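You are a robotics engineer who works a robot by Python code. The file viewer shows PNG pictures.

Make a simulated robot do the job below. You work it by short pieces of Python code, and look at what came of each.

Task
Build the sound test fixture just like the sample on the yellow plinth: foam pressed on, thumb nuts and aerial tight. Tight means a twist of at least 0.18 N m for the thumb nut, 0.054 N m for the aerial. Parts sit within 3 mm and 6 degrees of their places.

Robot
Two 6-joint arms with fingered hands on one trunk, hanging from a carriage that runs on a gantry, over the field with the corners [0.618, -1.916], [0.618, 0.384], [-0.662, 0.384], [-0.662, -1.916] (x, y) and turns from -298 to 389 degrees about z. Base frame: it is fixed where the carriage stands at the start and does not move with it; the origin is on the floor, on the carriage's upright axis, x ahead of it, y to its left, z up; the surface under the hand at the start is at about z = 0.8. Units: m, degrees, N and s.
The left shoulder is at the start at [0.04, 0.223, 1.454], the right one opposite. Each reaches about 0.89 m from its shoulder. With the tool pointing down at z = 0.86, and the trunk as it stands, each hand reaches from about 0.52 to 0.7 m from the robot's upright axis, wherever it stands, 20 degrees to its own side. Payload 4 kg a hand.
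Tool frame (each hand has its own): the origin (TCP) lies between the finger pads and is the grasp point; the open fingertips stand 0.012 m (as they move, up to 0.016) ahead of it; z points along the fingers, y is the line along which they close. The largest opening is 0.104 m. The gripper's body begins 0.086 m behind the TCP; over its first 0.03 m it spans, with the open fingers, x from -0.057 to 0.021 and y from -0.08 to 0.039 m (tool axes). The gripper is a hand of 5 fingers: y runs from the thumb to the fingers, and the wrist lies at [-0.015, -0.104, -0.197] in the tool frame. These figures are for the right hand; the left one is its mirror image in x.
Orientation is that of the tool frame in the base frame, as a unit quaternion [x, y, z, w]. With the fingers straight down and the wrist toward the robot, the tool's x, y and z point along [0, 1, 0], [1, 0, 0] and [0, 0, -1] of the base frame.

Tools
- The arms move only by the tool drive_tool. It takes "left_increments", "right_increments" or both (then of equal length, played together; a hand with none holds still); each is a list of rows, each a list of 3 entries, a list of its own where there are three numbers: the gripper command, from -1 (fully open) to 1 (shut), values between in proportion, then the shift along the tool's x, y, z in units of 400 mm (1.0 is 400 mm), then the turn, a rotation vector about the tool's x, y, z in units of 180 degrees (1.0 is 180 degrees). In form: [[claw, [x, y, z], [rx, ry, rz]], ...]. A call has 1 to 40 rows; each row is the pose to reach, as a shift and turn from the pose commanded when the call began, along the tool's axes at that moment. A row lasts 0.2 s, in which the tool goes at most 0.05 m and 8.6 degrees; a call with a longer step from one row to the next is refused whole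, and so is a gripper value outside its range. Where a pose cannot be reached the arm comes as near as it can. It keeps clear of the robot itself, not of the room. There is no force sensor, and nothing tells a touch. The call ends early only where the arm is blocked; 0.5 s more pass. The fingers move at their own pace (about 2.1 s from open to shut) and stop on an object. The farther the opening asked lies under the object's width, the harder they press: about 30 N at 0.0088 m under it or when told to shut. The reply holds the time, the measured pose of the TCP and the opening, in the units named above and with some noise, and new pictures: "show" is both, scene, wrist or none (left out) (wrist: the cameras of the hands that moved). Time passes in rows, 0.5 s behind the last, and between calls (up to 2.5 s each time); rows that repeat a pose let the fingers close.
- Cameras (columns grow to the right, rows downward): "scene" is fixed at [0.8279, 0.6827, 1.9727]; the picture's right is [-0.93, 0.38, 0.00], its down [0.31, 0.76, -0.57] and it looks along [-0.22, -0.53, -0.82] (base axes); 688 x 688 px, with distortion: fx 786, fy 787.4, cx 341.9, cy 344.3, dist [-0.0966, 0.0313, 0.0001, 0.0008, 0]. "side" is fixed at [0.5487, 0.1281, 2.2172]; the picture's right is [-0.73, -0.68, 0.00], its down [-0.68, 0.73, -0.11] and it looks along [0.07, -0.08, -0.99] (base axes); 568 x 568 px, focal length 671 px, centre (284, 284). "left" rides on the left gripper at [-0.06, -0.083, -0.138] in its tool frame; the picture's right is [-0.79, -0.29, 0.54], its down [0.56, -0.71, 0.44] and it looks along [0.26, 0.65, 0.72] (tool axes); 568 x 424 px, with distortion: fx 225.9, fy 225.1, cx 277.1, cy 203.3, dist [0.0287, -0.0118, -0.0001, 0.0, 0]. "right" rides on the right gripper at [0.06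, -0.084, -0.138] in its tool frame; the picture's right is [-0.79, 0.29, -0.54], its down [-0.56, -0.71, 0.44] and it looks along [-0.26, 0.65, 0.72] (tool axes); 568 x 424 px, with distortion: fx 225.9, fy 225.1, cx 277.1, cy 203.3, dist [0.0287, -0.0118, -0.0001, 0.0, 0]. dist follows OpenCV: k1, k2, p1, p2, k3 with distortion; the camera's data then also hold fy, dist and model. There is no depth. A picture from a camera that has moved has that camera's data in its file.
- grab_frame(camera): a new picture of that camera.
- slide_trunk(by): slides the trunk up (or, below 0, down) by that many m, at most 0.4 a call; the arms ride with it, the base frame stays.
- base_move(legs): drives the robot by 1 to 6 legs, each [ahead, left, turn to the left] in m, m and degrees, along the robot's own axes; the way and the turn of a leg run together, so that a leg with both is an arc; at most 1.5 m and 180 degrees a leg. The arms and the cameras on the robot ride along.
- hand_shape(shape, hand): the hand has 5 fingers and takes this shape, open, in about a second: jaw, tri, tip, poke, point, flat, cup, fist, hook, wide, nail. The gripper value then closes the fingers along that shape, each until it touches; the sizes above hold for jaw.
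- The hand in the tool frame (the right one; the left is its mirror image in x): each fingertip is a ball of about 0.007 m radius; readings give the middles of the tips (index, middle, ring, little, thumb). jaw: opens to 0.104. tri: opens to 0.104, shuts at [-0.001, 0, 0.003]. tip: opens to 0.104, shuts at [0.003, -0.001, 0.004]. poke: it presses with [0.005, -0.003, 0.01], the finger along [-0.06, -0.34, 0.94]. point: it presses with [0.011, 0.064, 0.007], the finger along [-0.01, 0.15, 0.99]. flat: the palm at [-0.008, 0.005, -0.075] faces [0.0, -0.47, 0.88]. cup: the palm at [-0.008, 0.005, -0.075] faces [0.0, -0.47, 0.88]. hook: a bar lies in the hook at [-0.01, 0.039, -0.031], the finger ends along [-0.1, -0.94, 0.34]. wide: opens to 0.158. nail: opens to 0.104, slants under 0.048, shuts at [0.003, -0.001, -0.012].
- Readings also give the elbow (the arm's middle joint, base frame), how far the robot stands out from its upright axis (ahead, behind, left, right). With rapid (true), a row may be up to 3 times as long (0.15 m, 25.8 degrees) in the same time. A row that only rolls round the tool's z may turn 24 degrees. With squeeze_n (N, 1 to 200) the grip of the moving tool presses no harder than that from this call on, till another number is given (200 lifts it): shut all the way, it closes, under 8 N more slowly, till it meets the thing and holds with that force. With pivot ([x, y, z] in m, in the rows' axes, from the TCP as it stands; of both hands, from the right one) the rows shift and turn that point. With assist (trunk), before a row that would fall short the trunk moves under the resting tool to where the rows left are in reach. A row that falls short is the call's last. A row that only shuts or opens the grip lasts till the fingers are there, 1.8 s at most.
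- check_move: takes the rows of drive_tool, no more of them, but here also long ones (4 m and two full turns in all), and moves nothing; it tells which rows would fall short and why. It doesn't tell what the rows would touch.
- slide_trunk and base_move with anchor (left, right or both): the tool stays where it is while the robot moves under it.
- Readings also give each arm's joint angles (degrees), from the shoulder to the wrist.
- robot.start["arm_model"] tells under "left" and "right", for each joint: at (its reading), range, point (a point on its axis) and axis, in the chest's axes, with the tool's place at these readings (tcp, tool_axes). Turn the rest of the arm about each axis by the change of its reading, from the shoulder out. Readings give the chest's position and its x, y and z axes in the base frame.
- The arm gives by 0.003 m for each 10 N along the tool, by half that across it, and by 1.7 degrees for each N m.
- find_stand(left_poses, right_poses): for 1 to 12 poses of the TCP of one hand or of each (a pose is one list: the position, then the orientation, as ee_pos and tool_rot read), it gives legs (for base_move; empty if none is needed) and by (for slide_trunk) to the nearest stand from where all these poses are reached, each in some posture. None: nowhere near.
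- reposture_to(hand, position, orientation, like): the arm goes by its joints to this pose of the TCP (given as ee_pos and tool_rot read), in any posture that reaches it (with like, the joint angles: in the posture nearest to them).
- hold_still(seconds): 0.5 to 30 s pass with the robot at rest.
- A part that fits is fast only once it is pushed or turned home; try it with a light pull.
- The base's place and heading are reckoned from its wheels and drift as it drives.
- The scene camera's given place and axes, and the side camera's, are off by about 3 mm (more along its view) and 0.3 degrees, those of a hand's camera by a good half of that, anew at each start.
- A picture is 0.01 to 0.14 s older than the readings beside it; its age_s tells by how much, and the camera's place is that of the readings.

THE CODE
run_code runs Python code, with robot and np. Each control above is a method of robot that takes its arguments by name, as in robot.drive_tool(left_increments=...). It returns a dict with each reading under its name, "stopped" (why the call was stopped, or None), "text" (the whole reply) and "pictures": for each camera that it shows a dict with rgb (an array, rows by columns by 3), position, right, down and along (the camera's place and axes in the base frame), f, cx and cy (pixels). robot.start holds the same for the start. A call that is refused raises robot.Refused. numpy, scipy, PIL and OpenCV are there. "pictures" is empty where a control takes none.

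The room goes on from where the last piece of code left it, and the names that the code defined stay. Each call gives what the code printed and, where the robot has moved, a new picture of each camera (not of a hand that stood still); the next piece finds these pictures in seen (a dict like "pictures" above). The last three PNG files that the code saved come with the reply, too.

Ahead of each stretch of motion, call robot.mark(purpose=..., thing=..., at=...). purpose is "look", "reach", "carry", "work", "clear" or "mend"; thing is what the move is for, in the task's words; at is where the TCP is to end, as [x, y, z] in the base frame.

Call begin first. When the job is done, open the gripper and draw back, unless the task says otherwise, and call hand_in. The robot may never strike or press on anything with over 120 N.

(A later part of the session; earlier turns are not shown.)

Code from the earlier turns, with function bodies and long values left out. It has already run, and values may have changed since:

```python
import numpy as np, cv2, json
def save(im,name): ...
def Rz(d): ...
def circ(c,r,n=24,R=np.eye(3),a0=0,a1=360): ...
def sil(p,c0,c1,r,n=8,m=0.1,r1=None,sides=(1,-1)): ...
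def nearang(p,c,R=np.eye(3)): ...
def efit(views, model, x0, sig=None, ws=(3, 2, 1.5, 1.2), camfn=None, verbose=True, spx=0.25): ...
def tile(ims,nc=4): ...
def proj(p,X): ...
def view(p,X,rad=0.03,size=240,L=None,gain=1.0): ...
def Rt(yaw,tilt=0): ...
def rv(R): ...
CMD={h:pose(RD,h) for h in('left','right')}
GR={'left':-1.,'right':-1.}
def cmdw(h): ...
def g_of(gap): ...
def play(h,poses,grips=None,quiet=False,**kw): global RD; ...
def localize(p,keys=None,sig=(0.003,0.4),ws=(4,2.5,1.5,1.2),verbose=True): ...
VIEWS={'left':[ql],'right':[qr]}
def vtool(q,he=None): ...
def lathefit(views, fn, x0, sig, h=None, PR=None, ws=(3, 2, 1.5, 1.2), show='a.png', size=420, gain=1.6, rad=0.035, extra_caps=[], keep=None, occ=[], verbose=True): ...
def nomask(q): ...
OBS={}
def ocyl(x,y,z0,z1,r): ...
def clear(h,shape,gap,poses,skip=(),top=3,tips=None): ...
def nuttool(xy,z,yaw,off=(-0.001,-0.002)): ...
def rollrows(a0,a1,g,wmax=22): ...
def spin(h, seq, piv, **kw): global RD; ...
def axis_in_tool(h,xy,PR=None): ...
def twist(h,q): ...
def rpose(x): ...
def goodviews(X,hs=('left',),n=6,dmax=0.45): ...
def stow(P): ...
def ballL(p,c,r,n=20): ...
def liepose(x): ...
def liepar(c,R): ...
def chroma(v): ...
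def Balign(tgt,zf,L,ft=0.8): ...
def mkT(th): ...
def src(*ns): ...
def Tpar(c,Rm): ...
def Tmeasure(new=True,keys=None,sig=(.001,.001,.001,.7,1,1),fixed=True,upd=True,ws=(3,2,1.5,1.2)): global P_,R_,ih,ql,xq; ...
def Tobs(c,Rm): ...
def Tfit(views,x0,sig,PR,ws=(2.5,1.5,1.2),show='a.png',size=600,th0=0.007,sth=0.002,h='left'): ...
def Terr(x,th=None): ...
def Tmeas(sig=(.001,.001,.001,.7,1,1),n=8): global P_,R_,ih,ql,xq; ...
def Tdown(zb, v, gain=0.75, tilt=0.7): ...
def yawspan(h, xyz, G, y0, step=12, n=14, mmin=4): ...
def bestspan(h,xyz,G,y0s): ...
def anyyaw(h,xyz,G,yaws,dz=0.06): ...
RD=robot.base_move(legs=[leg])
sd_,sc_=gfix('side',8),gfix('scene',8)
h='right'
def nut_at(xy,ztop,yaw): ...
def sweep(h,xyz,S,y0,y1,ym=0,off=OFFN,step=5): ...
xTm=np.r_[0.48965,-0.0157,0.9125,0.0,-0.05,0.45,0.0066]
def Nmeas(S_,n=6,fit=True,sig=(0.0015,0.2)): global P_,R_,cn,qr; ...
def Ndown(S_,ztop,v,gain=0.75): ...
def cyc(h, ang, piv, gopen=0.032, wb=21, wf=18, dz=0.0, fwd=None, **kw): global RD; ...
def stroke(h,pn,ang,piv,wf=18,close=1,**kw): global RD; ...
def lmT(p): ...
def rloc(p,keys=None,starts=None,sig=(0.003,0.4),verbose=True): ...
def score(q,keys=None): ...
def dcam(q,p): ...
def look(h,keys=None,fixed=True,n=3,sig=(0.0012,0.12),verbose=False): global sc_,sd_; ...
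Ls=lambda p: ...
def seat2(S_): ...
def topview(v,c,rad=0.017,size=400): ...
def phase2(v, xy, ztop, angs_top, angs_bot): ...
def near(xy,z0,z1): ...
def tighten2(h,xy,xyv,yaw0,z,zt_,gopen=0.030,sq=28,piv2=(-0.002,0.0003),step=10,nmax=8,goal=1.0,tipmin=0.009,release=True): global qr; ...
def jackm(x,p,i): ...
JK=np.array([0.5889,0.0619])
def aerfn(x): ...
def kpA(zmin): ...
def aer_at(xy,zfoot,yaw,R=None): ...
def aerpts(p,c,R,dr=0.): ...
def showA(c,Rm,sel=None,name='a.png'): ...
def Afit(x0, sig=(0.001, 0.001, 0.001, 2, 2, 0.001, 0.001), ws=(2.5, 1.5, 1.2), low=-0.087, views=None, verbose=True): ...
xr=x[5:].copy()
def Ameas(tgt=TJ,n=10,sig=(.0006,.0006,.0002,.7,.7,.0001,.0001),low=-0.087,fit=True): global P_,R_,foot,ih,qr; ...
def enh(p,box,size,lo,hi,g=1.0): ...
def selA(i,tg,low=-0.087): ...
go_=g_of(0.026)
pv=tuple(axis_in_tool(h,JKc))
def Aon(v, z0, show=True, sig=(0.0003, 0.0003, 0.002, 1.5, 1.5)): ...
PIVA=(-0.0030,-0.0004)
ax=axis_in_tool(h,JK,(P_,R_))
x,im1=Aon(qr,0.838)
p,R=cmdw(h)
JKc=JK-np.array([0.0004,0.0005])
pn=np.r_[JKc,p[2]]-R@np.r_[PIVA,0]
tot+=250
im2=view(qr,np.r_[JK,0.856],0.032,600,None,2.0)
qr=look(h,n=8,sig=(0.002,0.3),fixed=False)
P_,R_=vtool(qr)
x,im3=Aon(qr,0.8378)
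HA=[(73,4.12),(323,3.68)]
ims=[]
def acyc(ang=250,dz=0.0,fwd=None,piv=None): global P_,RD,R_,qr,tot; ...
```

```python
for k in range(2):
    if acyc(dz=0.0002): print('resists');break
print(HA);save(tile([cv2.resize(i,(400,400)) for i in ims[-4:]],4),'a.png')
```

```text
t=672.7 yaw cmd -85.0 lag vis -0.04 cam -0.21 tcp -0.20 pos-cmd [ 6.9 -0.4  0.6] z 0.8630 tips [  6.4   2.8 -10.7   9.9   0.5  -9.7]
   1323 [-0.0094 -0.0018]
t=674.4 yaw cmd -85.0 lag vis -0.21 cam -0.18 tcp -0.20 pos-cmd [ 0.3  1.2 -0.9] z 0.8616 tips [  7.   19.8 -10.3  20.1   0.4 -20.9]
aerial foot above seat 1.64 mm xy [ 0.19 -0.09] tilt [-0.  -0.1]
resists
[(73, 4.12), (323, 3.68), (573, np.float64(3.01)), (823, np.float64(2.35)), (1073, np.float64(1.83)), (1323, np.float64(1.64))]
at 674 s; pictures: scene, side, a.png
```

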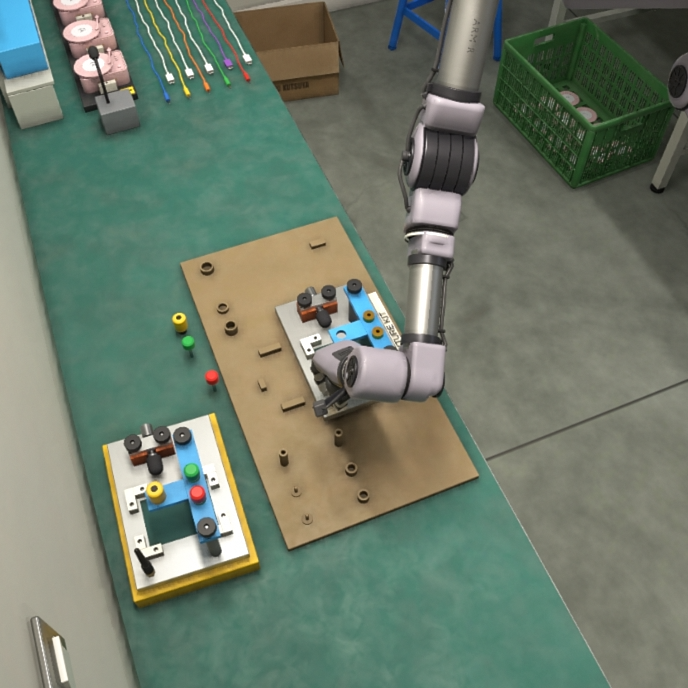

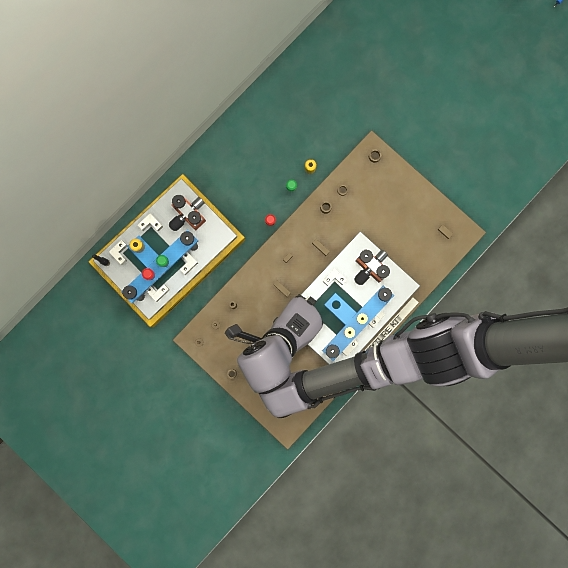

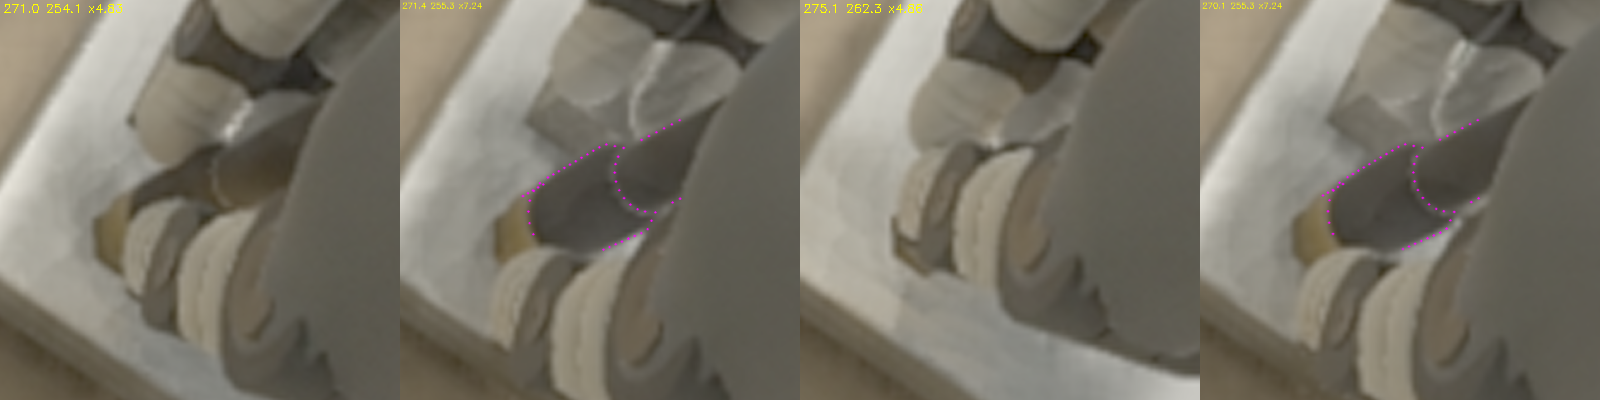

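```python
def aerjack(x,p,i,hexph=0):
    # x: X,Y,zplate,boundary height,rod-rim height
    X,Y,zp,hb,hr=x[:5];c=np.array([X,Y,zp]);a0=nearang(p,c,np.eye(3));u=lambda z:c+[0,0,z]
    L=sil(p,u(hb+0.002),u(hr-0.006),0.0073,8)+sil(p,u(hr+0.002),u(hr+0.025),0.0052,6,r1=0.0047)+[circ(u(hb),0.0072,9,a0=a0-60,a1=a0+60),circ(u(0),0.0064,7,a0=a0-50,a1=a0+50)]
    L+=sil(p,u(hr-0.004),u(hr),0.0073,3,r1=0.0052)
    return L
Js=stow(np.r_[JK,0.8284]);print(Js)
vsS=[nomask(VIEWS['left'][i]) for i in(62,63,25)]
for v in vsS:
    x=efit([v],aerjack,[*Js,0.016,0.039],[.002,.002,.002,.002,.002],ws=(3,2,1.5,1.2));print((x[3:]*1000).round(2),((x[:3]-Js)*1000).round(1))
    ims.append(view(v,x[:3]+[0,0,0.025],0.035,500,aerjack(x,v,0),1.6))
v=nomask(qr)
def aj2(x,p,i):
    L=aerjack(x,p,i);return [L[1],L[3],(L[4][0][:5],L[4][1][:5]),(L[5][0][:4],L[5][1][:4]),L[7]]
x=efit([v],aj2,[*JK,0.8284,0.0169,0.040],[.0005,.0005,.001,.002,.002],ws=(2,1.5,1.2));print((x[3:]*1000).round(2),x[:3])
ims.append(view(v,x[:3]+[0,0,0.025],0.035,500,aj2(x,v,0),1.9))
save(tile(ims[-4:],4),'a.png')
```

```text
[0.9471 0.2386 0.851 ]
fit [0.9506 0.2379 0.8502 0.0158 0.0383] sd [0.0014 0.0004 0.0008 0.0002 0.0004] ['50/50 0.15']
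[15.78 38.25] [ 3.5 -0.7 -0.8]
fit [0.9507 0.2377 0.8507 0.0155 0.0384] sd [0.0014 0.0003 0.0007 0.0002 0.0004] ['45/50 0.10']
[15.51 38.39] [ 3.6 -0.8 -0.3]
fit [0.9492 0.2392 0.8495 0.0188 0.0403] sd [0.0018 0.0003 0.0004 0.0003 0.0005] ['50/50 0.23']
[18.75 40.34] [ 2.1  0.6 -1.5]
fit [0.5888 0.0617 0.829  0.0159 0.0399] sd [0.0002 0.0003 0.0007 0.0005 0.0009] ['26/26 0.13']
[15.88 39.93] [0.5888 0.0617 0.829 ]
at 674 s; pictures: a.png
```

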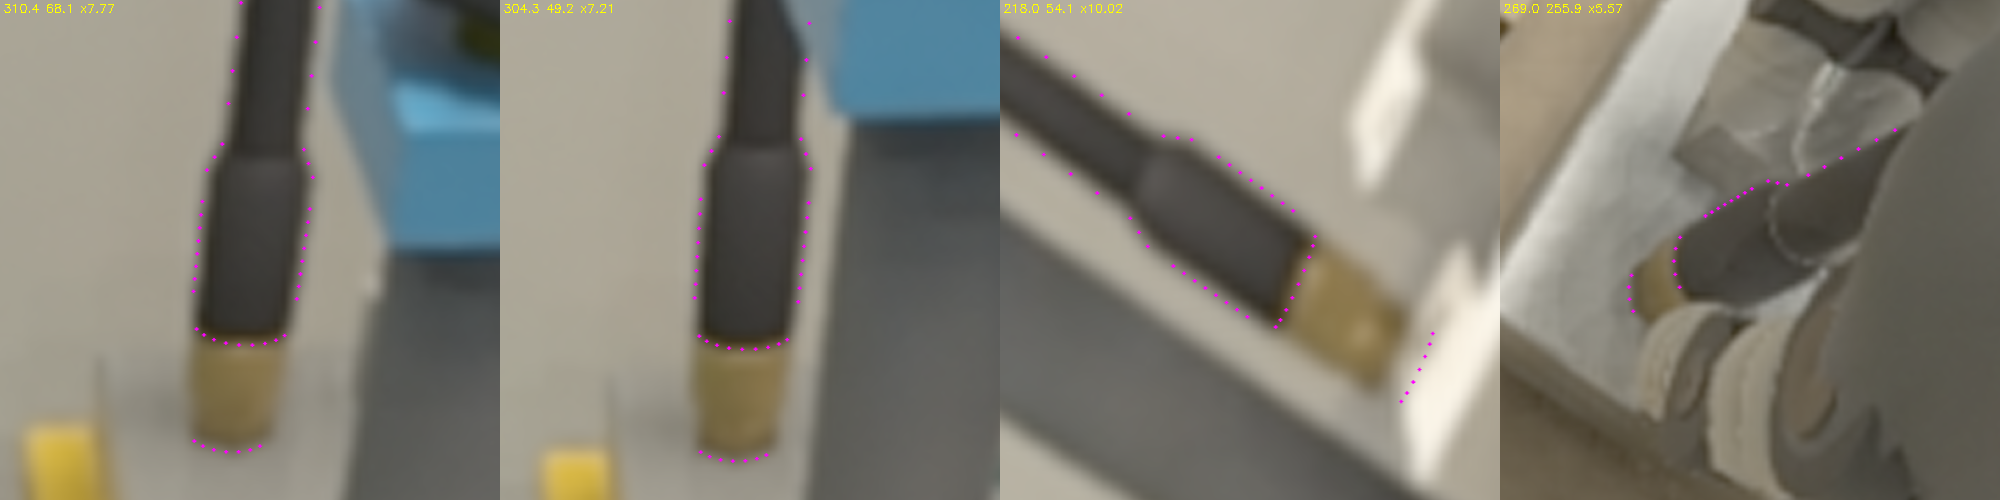

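```python
pv2=(-0.0015,-0.0002);p,R=cmdw(h);y1=10
spin(h,rollrows(0,-(y1+85-7),go_,22),PIVA)
Rn=Rt(y1);pn=np.r_[JKc,p[2]-0.0003]-Rn@np.r_[pv2,0]
play(h,[(pn,Rn)]*3,[go_,1.0,1.0],squeeze_n=18,quiet=True)
sn=[]
def lkA():
    global qr,P_,R_
    qr=look(h,n=6,sig=(0.002,0.3),fixed=False);P_,R_=vtool(qr);twist(h,qr);ax=axis_in_tool(h,JK,(P_,R_));print('     axis',(ax*1000).round(1));sn.append(qr);return ax
a0=lkA()
for k in range(6):
    spin(h,[(1.0,7.5),(1.0,15)],pv2);ax=lkA()
    if ax[0]<-0.0052 or RD['right_fingertips'][0][1]<0.003: break
spin(h,[(go_,0)],pv2);lkA()
x,im=Aon(qr,0.8360,sig=(.0003,.0003,.002,.3,.3))
save(tile([view(q,np.r_[JK,0.856],0.032,400,None,2.0) for q in sn],4),'a.png')
```

```text
t=678.0 yaw cmd 10.0 lag vis -0.23 cam -0.18 tcp -0.36 pos-cmd [ 0.7  0.2 -0.7] z 0.8614 tips [  6.    9.1  -9.7   7.9   0.6 -13.9]
     axis [-1.2 -0.4]
t=678.9 yaw cmd -5.0 lag vis 0.03 cam 0.01 tcp 0.04 pos-cmd [ 0.5  1.  -0.9] z 0.8612 tips [  4.9   6.6  -9.7   7.9  -2.  -13. ]
     axis [-2.  -0.2]
t=679.8 yaw cmd -20.0 lag vis 0.14 cam 0.06 tcp 0.19 pos-cmd [-0.   0.5 -0.7] z 0.8614 tips [  4.9   6.6  -9.7   7.9  -3.9 -13. ]
     axis [-1.3  0.2]
t=680.6 yaw cmd -35.0 lag vis 0.45 cam 0.12 tcp 0.16 pos-cmd [ 0.1  1.2 -0.9] z 0.8612 tips [  6.6   5.7 -10.1   9.   -1.2 -13.7]
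     axis [-1.9  0.4]
t=681.7 yaw cmd -50.0 lag vis 0.09 cam -0.09 tcp -0.25 pos-cmd [ 4.6  0.3 -0.6] z 0.8615 tips [  6.4   3.9 -10.2   8.3   7.   -5. ]
     axis [-4.6 -3.1]
t=682.7 yaw cmd -65.0 lag vis -0.16 cam 0.02 tcp -0.20 pos-cmd [ 5.7 -1.6  0.9] z 0.8630 tips [  5.9   6.3 -10.1   5.8   6.3  -2.9]
     axis [-5.5 -4.3]
t=683.9 yaw cmd -65.0 lag vis -0.06 cam -0.07 tcp 0.05 pos-cmd [ 0.2  0.4 -0.2] z 0.8620 tips [  6.   20.  -10.7  21.2  -0.3 -21.4]
     axis [-1.3 -0.2]
aerial foot above seat 2.16 mm xy [-0.78  0.2 ] tilt [-0.1 -0.4]
at 684 s; pictures: scene, right, side, a.png
```

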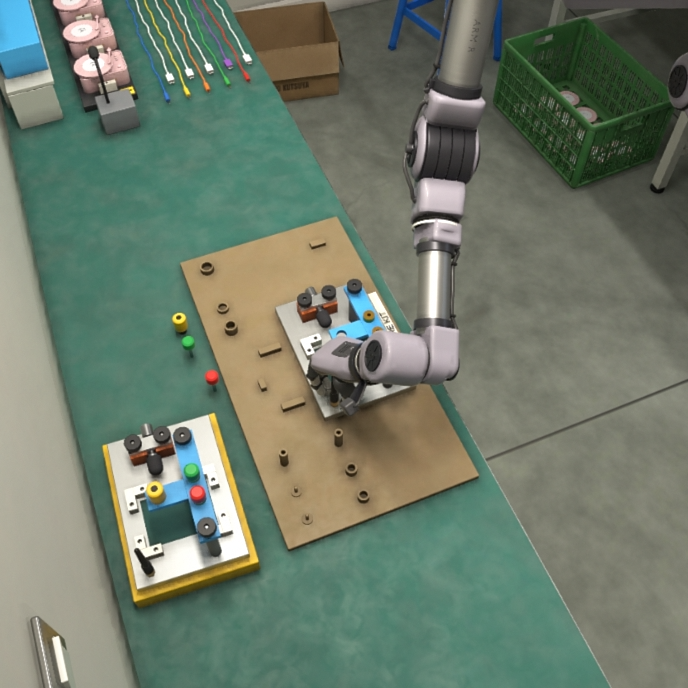

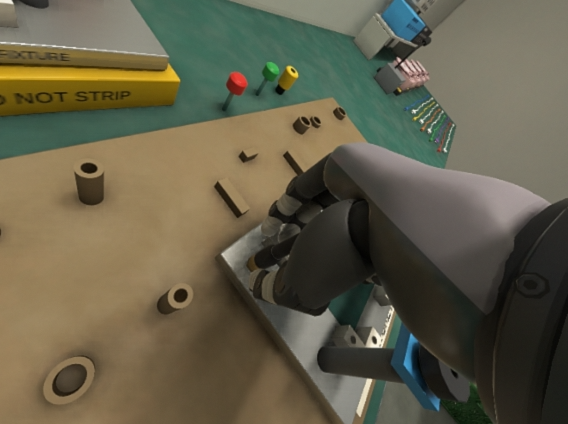

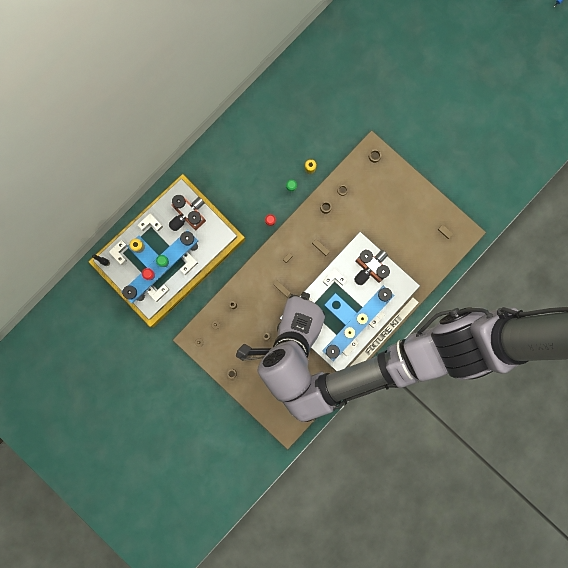

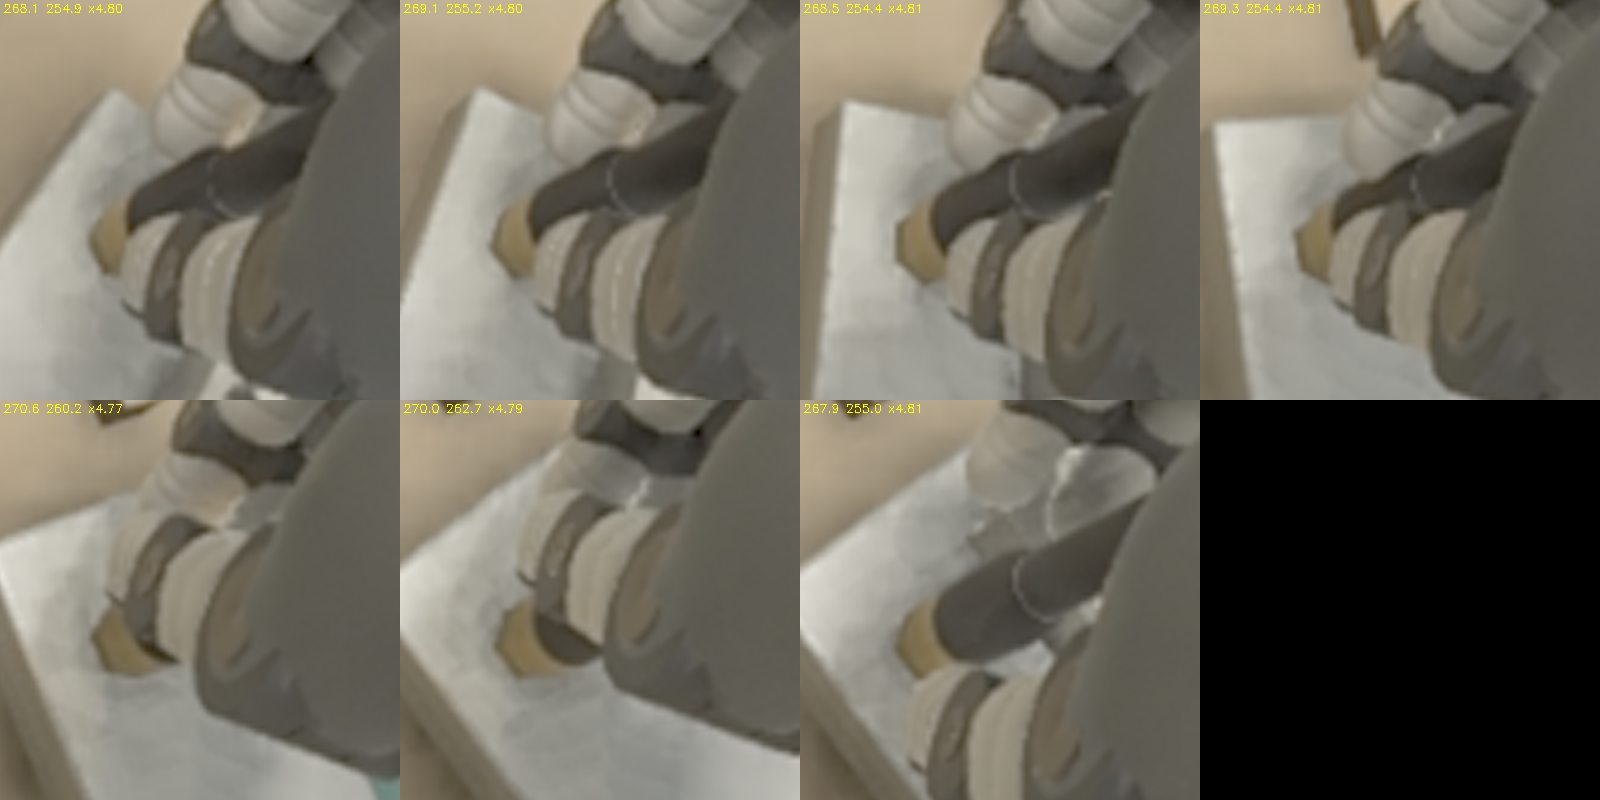

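```python
p,R=cmdw(h);y1=-5
spin(h,rollrows(0,-(y1+65-7),go_,22),pv2)
Rn=Rt(y1);pn=np.r_[JKc,p[2]]-Rn@np.r_[pv2,0]
play(h,[(pn,Rn)]*3,[go_,1.0,1.0],squeeze_n=18,quiet=True)
sn=[];lagv=lambda:rv(R_@cmdw(h)[1].T)[2]
a0=lkA();l0=lagv()
for k in range(3):
    spin(h,[(1.0,5),(1.0,10)],pv2);ax=lkA()
    if ax[0]<-0.0035 or lagv()-l0>0.42: break
l1=lagv()
spin(h,[(go_,0)],pv2);lkA();print('give %.2f spring-back %.2f'%(l1-l0,l1-lagv()))
save(tile([view(q,np.r_[JK,0.856],0.032,400,None,2.0) for q in sn],5),'a.png')
```

```text
t=687.0 yaw cmd -5.0 lag vis -0.21 cam -0.28 tcp -0.29 pos-cmd [ 0.   0.8 -0.8] z 0.8613 tips [  6.    6.7  -9.4   8.3   0.2 -13.6]
     axis [-1.8  0.2]
t=687.8 yaw cmd -15.0 lag vis 0.41 cam -0.10 tcp -0.13 pos-cmd [ 0.2  0.9 -0.9] z 0.8613 tips [  6.    6.7  -9.4   8.3  -0.7 -13.3]
     axis [-1.9  0.1]
t=689.4 yaw cmd -15.0 lag vis 0.08 cam -0.11 tcp -0.13 pos-cmd [ 0.1  0.9 -0.9] z 0.8612 tips [  7.   20.1  -9.8  18.9   0.  -20.9]
     axis [-1.8  0.2]
give 0.63 spring-back 0.34
at 689 s; pictures: scene, right, side, a.png
```

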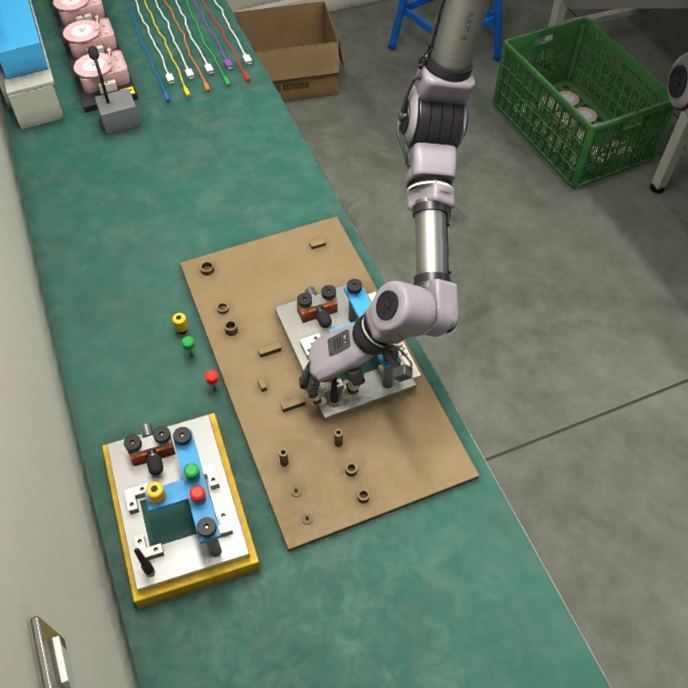

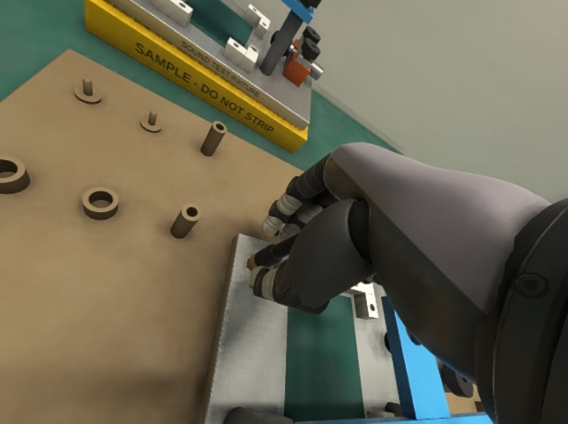

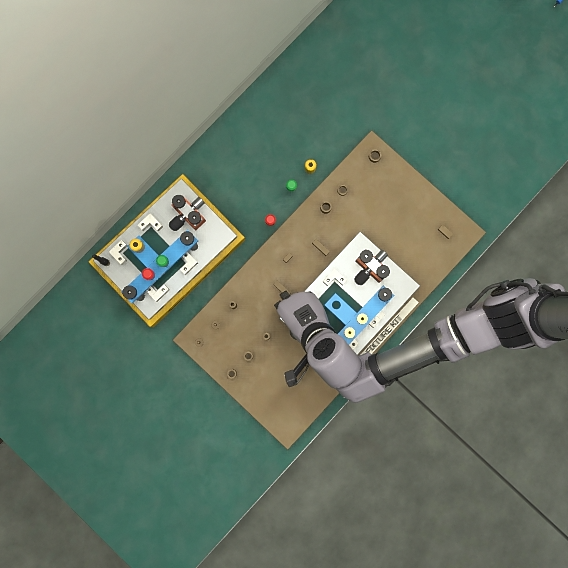

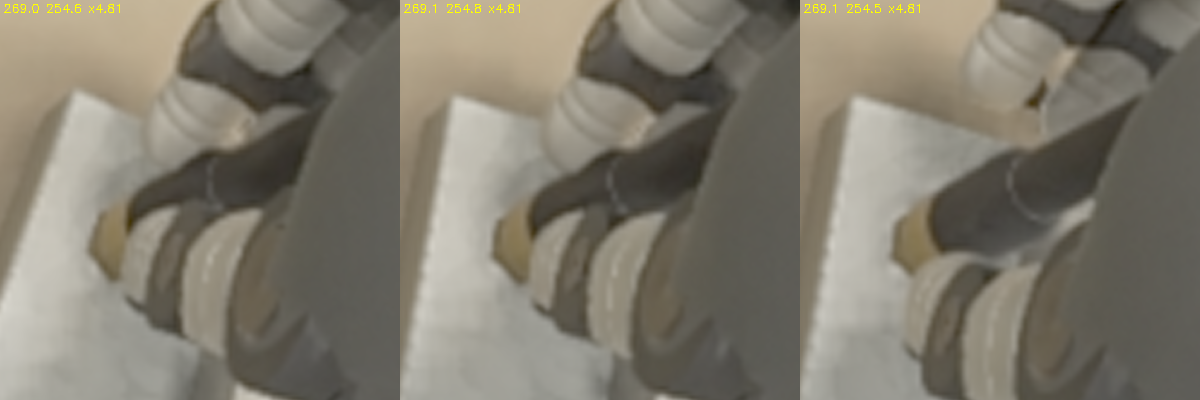

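```python
def relrot(qa,qb):
    # camera motion between two near-identical views from the same landmarks, hand masked in both
    m=qa['mask']|qb['mask'];out=[]
    for q in(qa,qb):
        p=dict(q);p['mask']=m
        for k in('position','right','down','along'):p[k]=qb[k]
        f=localize(p,None,sig=(0.003,0.5),ws=(3,2,1.2,1.2),verbose=False);f['h']='right';out.append(vtool(f))
    return ((out[0][0]-out[1][0])*1000).round(2),rv(out[0][1]@out[1][1].T).round(3)
print(relrot(sn[1],sn[2]))
def flow(qa,qb):
    g=lambda q:cv2.GaussianBlur(q['f32'].astype(np.float32).mean(2),(0,0),0.8)
    a,b=g(qa),g(qb);m=(~cv2.dilate((qa['mask']|qb['mask']).astype(np.uint8),np.ones((25,25))).astype(bool)).astype(np.uint8)
    pts=cv2.goodFeaturesToTrack(b.astype(np.uint8),120,0.02,8,mask=m)
    p2,st,_=cv2.calcOpticalFlowPyrLK(b.astype(np.uint8),a.astype(np.uint8),pts,None,winSize=(15,15),maxLevel=1)
    return pts[:,0],(p2-pts)[:,0]
pts,fl=flow(sn[1],sn[2]);print(len(pts),np.median(fl,0),np.abs(fl).mean(0))
for lo,hi in((0,140),(140,280),(280,568)):
    k=(pts[:,0]>=lo)&(pts[:,0]<hi)
    for a,b in((0,140),(140,280),(280,424)):
        kk=k&(pts[:,1]>=a)&(pts[:,1]<b)
        if kk.any(): print((lo,a),kk.sum(),np.median(fl[kk],0).round(2))
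```

```text
(array([0.13, 0.05, 0.06]), array([ 0.055, -0.064,  0.34 ]))
110 [0.8727 0.9231] [0.8612 0.9242]
(0, 0) 9 [1.65 0.39]
(0, 140) 6 [ 0.88 -0.42]
(140, 0) 43 [1.07 0.86]
(140, 140) 7 [0.34 0.01]
(140, 280) 4 [-0.59  0.28]
(280, 0) 25 [0.81 1.09]
(280, 280) 16 [-0.09  1.27]
at 689 s; pictures: none, as the robot has not moved
```

```python
OBS['aer']=ocyl(JK[0],JK[1],0.83,0.9265,0.0052);OBS['aerb']=ocyl(JK[0],JK[1],0.83,0.866,0.0075)
def plfn(x):
    c,R=rpose(x);rh,hh,rs,Lt=x[5:9] if len(x)>5 else PD
    prof=[(-Lt,-hh,rs,rs),(-hh,-0.0012,rh,rh),(-0.0012,0,rh,rh-0.0012)]
    return c,R,prof,[(0,rh-0.0012),(-hh,rh),(-Lt+0.0005,rs)]
XP={}
for k,xy in(('red',(0.7648,-0.057)),('green',(0.783,-0.141))):
    gv=goodviews(np.r_[xy,0.83],('left','right'),n=40,dmax=0.26);sel=[]
    for d,kk,v in gv:
        if all(np.linalg.norm(v['position']-w['position'])>0.04 for w in sel) and (kk[0]=='right' and kk[1]>78 or kk in(('left',72),('left',73),('left',74))): sel.append(v)
    sel=sel[:5];print(len(sel))
    XP[k]=lathefit([nomask(v) for v in sel]+[sc_],plfn,[*xy,0.850,0,0,0.0105,0.014,0.0027,0.0495],[.001,.001,.001,.2,.2,.001,.001,.001,.001],rad=0.032,size=400,show='a.png' if k=='red' else 'b.png',gain=1.3)
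```

```text
5
fit [ 0.7654 -0.0577  0.8504  0.1074 -0.0318  0.0107  0.0148  0.0029  0.0505] sd [0.0001 0.     0.0001 0.118  0.1379 0.     0.0001 0.0001 0.0002] ['52/76 0.20', '47/74 0.19', '61/78 0.56', '62/78 0.16', '70/78 0.22', '62/76 0.38']
3
fit [ 0.7825 -0.141   0.8489 -0.0375 -0.2371  0.0116  0.012   0.0023  0.0487] sd [0.0001 0.0001 0.0002 0.1417 0.171  0.0001 0.0002 0.0001 0.0003] ['38/76 0.35', '60/78 0.32', '59/74 0.31', '73/76 0.32']
at 689 s; pictures: a.png, b.png
```

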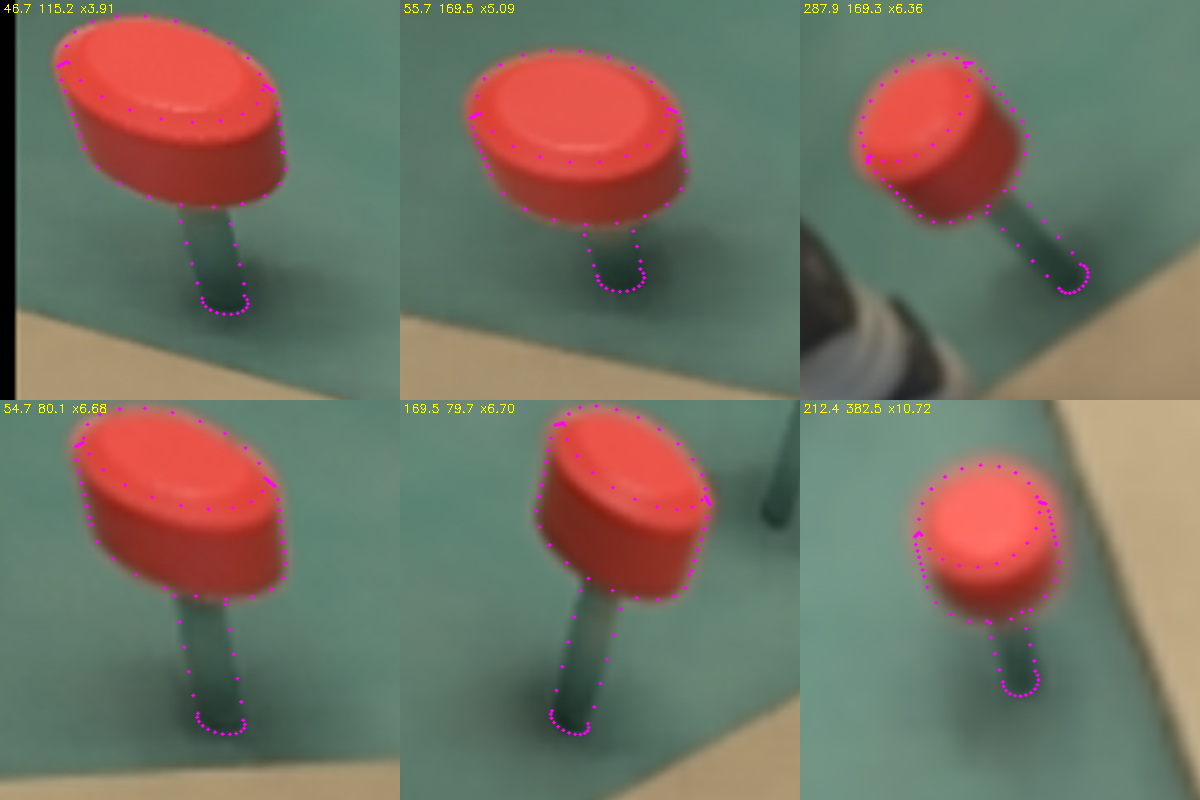

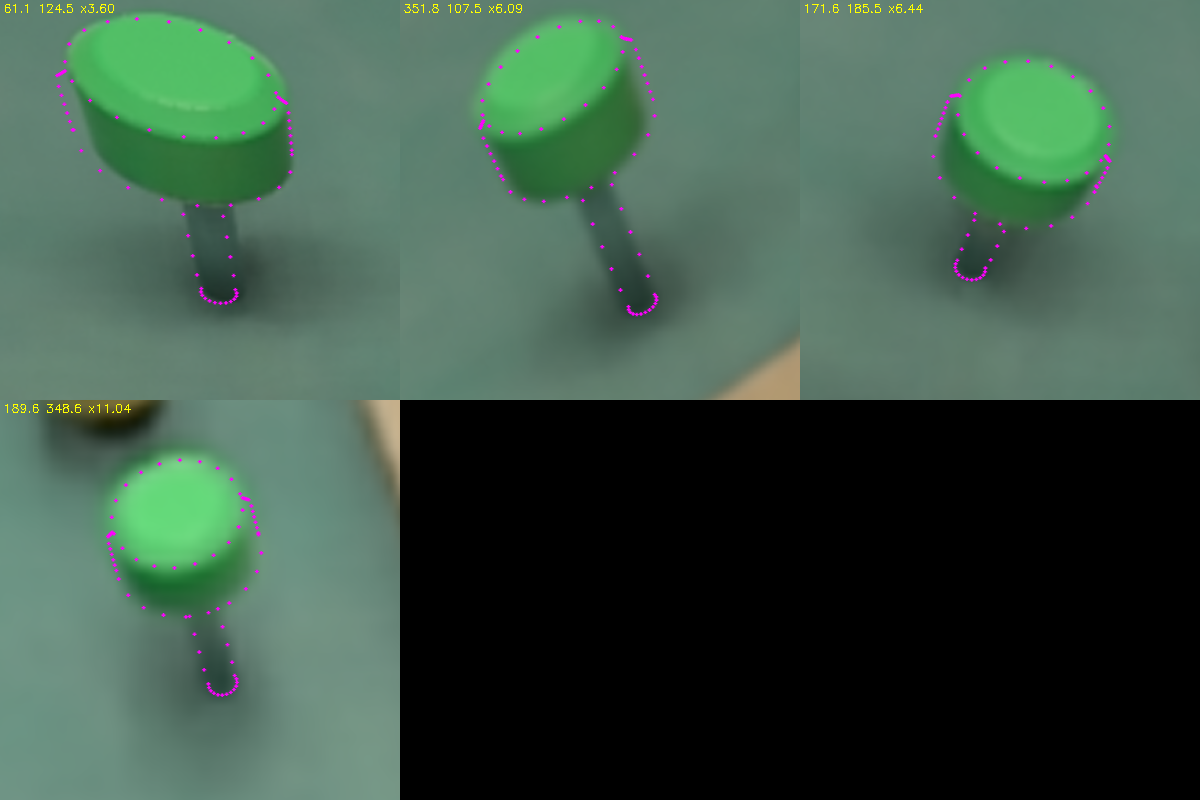

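```python
def plfn(x):
    c,R=rpose(x);rh,hh,rs,Lt=x[5:9] if len(x)>5 else PD
    prof=[(-Lt+0.001,-hh,rs,rs),(-hh,0,rh,rh),(0,0.0002,rh,0.0078)]
    return c,R,prof,[(0,rh),(-hh,rh),(-Lt+0.0005,rs-0.0003)]
for k,xy in(('red',(0.7652,-0.0575)),('green',(0.783,-0.141))):
    gv=goodviews(np.r_[xy,0.83],('left','right'),n=60,dmax=0.28);sel=[]
    for d,kk,v in gv:
        if all(np.linalg.norm(v['position']-w['position'])>0.03 for w in sel) and (kk[0]=='right' and kk[1]>78 or kk in(('left',72),('left',73),('left',74))): sel.append(v)
    sel=sel[:5];print(len(sel))
    XP[k]=lathefit([nomask(v) for v in sel]+[sc_],plfn,[*xy,0.8485,0,0,0.0105,0.012,0.0027,0.048],[.001,.001,.001,.05,.05,.001,.001,.001,.001],rad=0.032,size=400,show='a.png' if k=='red' else 'b.png',gain=1.3)
def yfn(x):
    c,R=rpose(x);rh,hh,rs,Lt=x[5:9] if len(x)>5 else YD
    return c,R,[(-Lt,-hh,rs,rs),(-hh,0,rh,rh)],[(0,rh),(-hh,rh),(-Lt,rs)]
xy=(0.7839,-0.2007);gv=goodviews(np.r_[xy,0.83],('left','right'),n=60,dmax=0.28);sel=[]
for d,kk,v in gv:
    if all(np.linalg.norm(v['position']-w['position'])>0.03 for w in sel) and (kk[0]=='right' and kk[1]>78 and kk[1] not in(106,107) or kk in(('left',72),('left',73),('left',74))): sel.append(v)
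XP['yel']=lathefit([nomask(v) for v in sel[:5]]+[sc_],yfn,[*xy,0.842,0,0,0.012,0.029,0.008,0.0415],[.001,.001,.001,.05,.05,.001,.001,.001,.001],rad=0.032,size=400,show='c.png',gain=1.3)
```

```text
5
fit [ 0.7654 -0.0577  0.8484  0.0124 -0.0215  0.0108  0.0125  0.003   0.0488] sd [0.     0.     0.0001 0.0465 0.0478 0.     0.0001 0.0001 0.0002] ['61/74 0.25', '54/71 0.15', '57/75 0.57', '63/76 0.18', '63/76 0.18', '60/72 0.34']
4
fit [ 0.7831 -0.1416  0.8485  0.0017 -0.0105  0.0108  0.0125  0.003   0.0481] sd [0.0001 0.     0.0001 0.0478 0.0491 0.     0.0001 0.0001 0.0002] ['60/74 0.40', '62/74 0.15', '48/76 0.70', '55/71 0.25', '58/74 0.14']
fit [ 0.7839 -0.2011  0.8419 -0.0083 -0.026   0.0119  0.026   0.0077  0.0404] sd [0.0001 0.0001 0.0001 0.0483 0.049  0.     0.0001 0.0001 0.0002] ['53/56 0.39', '49/61 0.62', '57/57 0.16', '50/53 0.16', '51/54 0.17']
at 689 s; pictures: a.png, b.png, c.png
```

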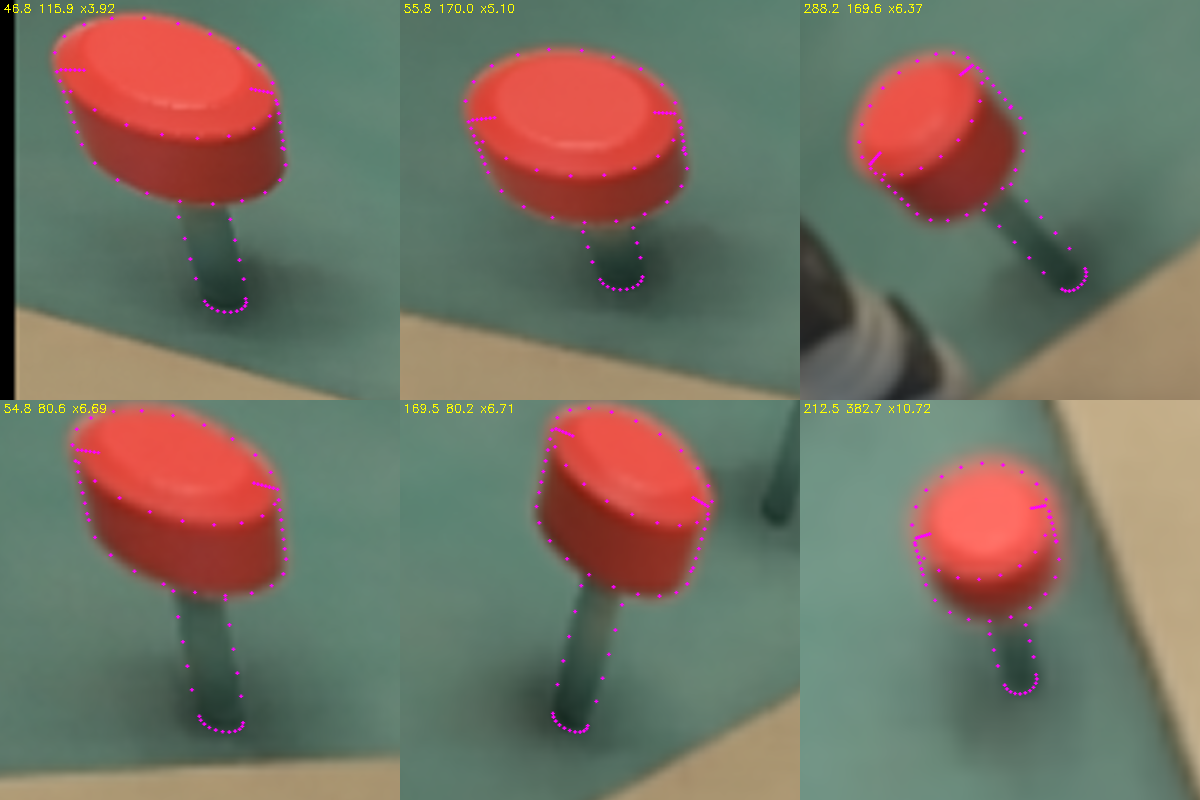

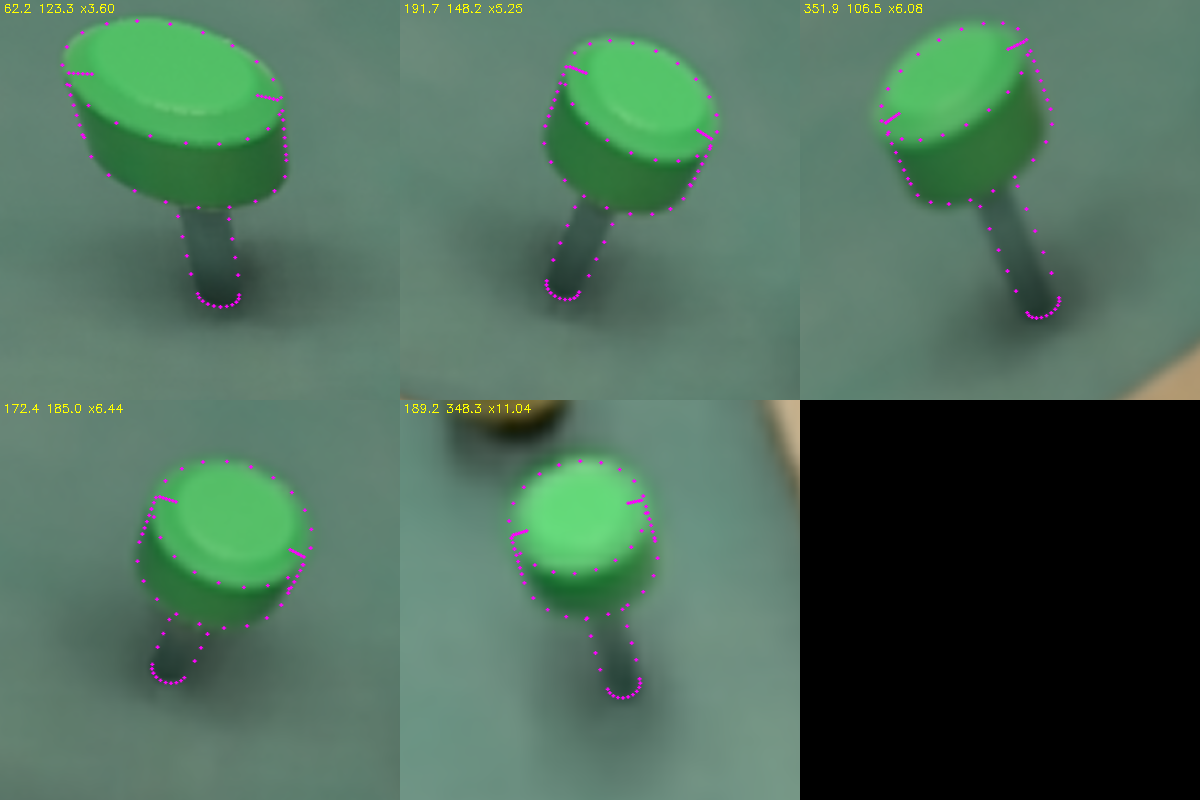

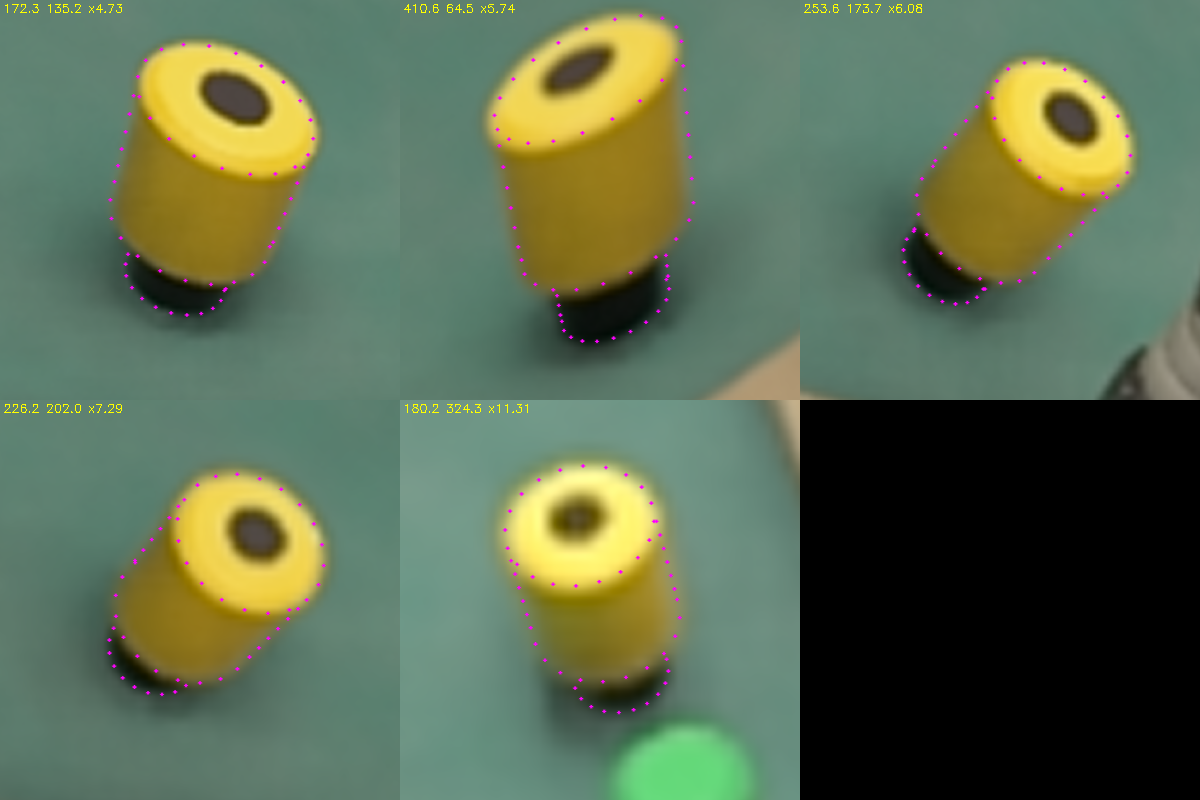

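```python
PD=(0.0107,0.0124,0.0028,0.0480);YD=(0.0119,0.0268,0.0076,0.041)
def borem(x,p,i): return [circ(x[:3],x[3],20),circ(x[:3],x[4],12)]
BH={}
late=[v for v in VIEWS['right'][100:]]
for k,y in(('red',0.0099),('green',-0.0267)):
    X=np.array([0.4897,y,0.9218]);sel=[]
    for v in late[::-1]:
        u=proj(v,X)[0];d=(X-v['position'])@v['along']
        if 0.05<d<0.2 and 30<u[0]<538 and 30<u[1]<395 and not v['mask'][int(u[1])-16:int(u[1])+17,int(u[0])-16:int(u[0])+17].any() and all(np.linalg.norm(v['position']-w['position'])>0.03 for w in sel): sel.append(v)
    sel=sel[:7]+[sc_ if False else None][:0]
    x=efit([nomask(v) for v in sel],borem,[*X,0.0098,0.003],[.001,.001,.001,.001,.001],ws=(2,1.5,1.2));BH[k]=x
    save(tile([view(v,x[:3],0.016,300,borem(x,v,0),1.3) for v in sel],7),'a.png' if k=='red' else 'b.png')
sel=[v for v in late[::-1]]
vs2=[]
for v in sel:
    if vtool(v)[0][2]>0.92 and np.linalg.norm(vtool(v)[0][:2]-[0.49,-0.016])<0.09 and all(np.linalg.norm(v['position']-w['position'])>0.06 for w in vs2): vs2.append(v)
x,_=Tfit([v for v in vs2[:5]],xTm,(.001,.001,.001,.7,1,1),None,th0=0.0066,sth=1e-3,h=None,size=400,show='c.png');print((x-xTm)*1000,len(vs2))
```

```text
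fit [0.4898 0.0107 0.9215 0.01   0.0032] sd [0. 0. 0. 0. 0.] ['32/32 0.15', '32/32 0.13', '32/32 0.26', '29/32 0.33', '32/32 0.18', '32/32 0.12', '30/32 0.54']
fit [ 0.49   -0.0254  0.9216  0.0099  0.0031] sd [0. 0. 0. 0. 0.] ['27/32 0.37', '32/32 0.18', '32/32 0.12', '32/32 0.42', '31/32 0.35', '32/32 0.11', '32/32 0.07']
fit [ 0.4899 -0.0155  0.9123 -0.362  -0.2112  0.3677  0.0072] sd [0.     0.     0.     0.0212 0.0488 0.068  0.0001] ['18/244 0.33', '80/236 0.16', '100/224 0.25', '169/227 0.25', '122/235 0.23']
[   0.2412    0.1649   -0.2379 -362.0284 -161.1646  -82.3479    0.583 ] 7
at 689 s; pictures: c.png
```

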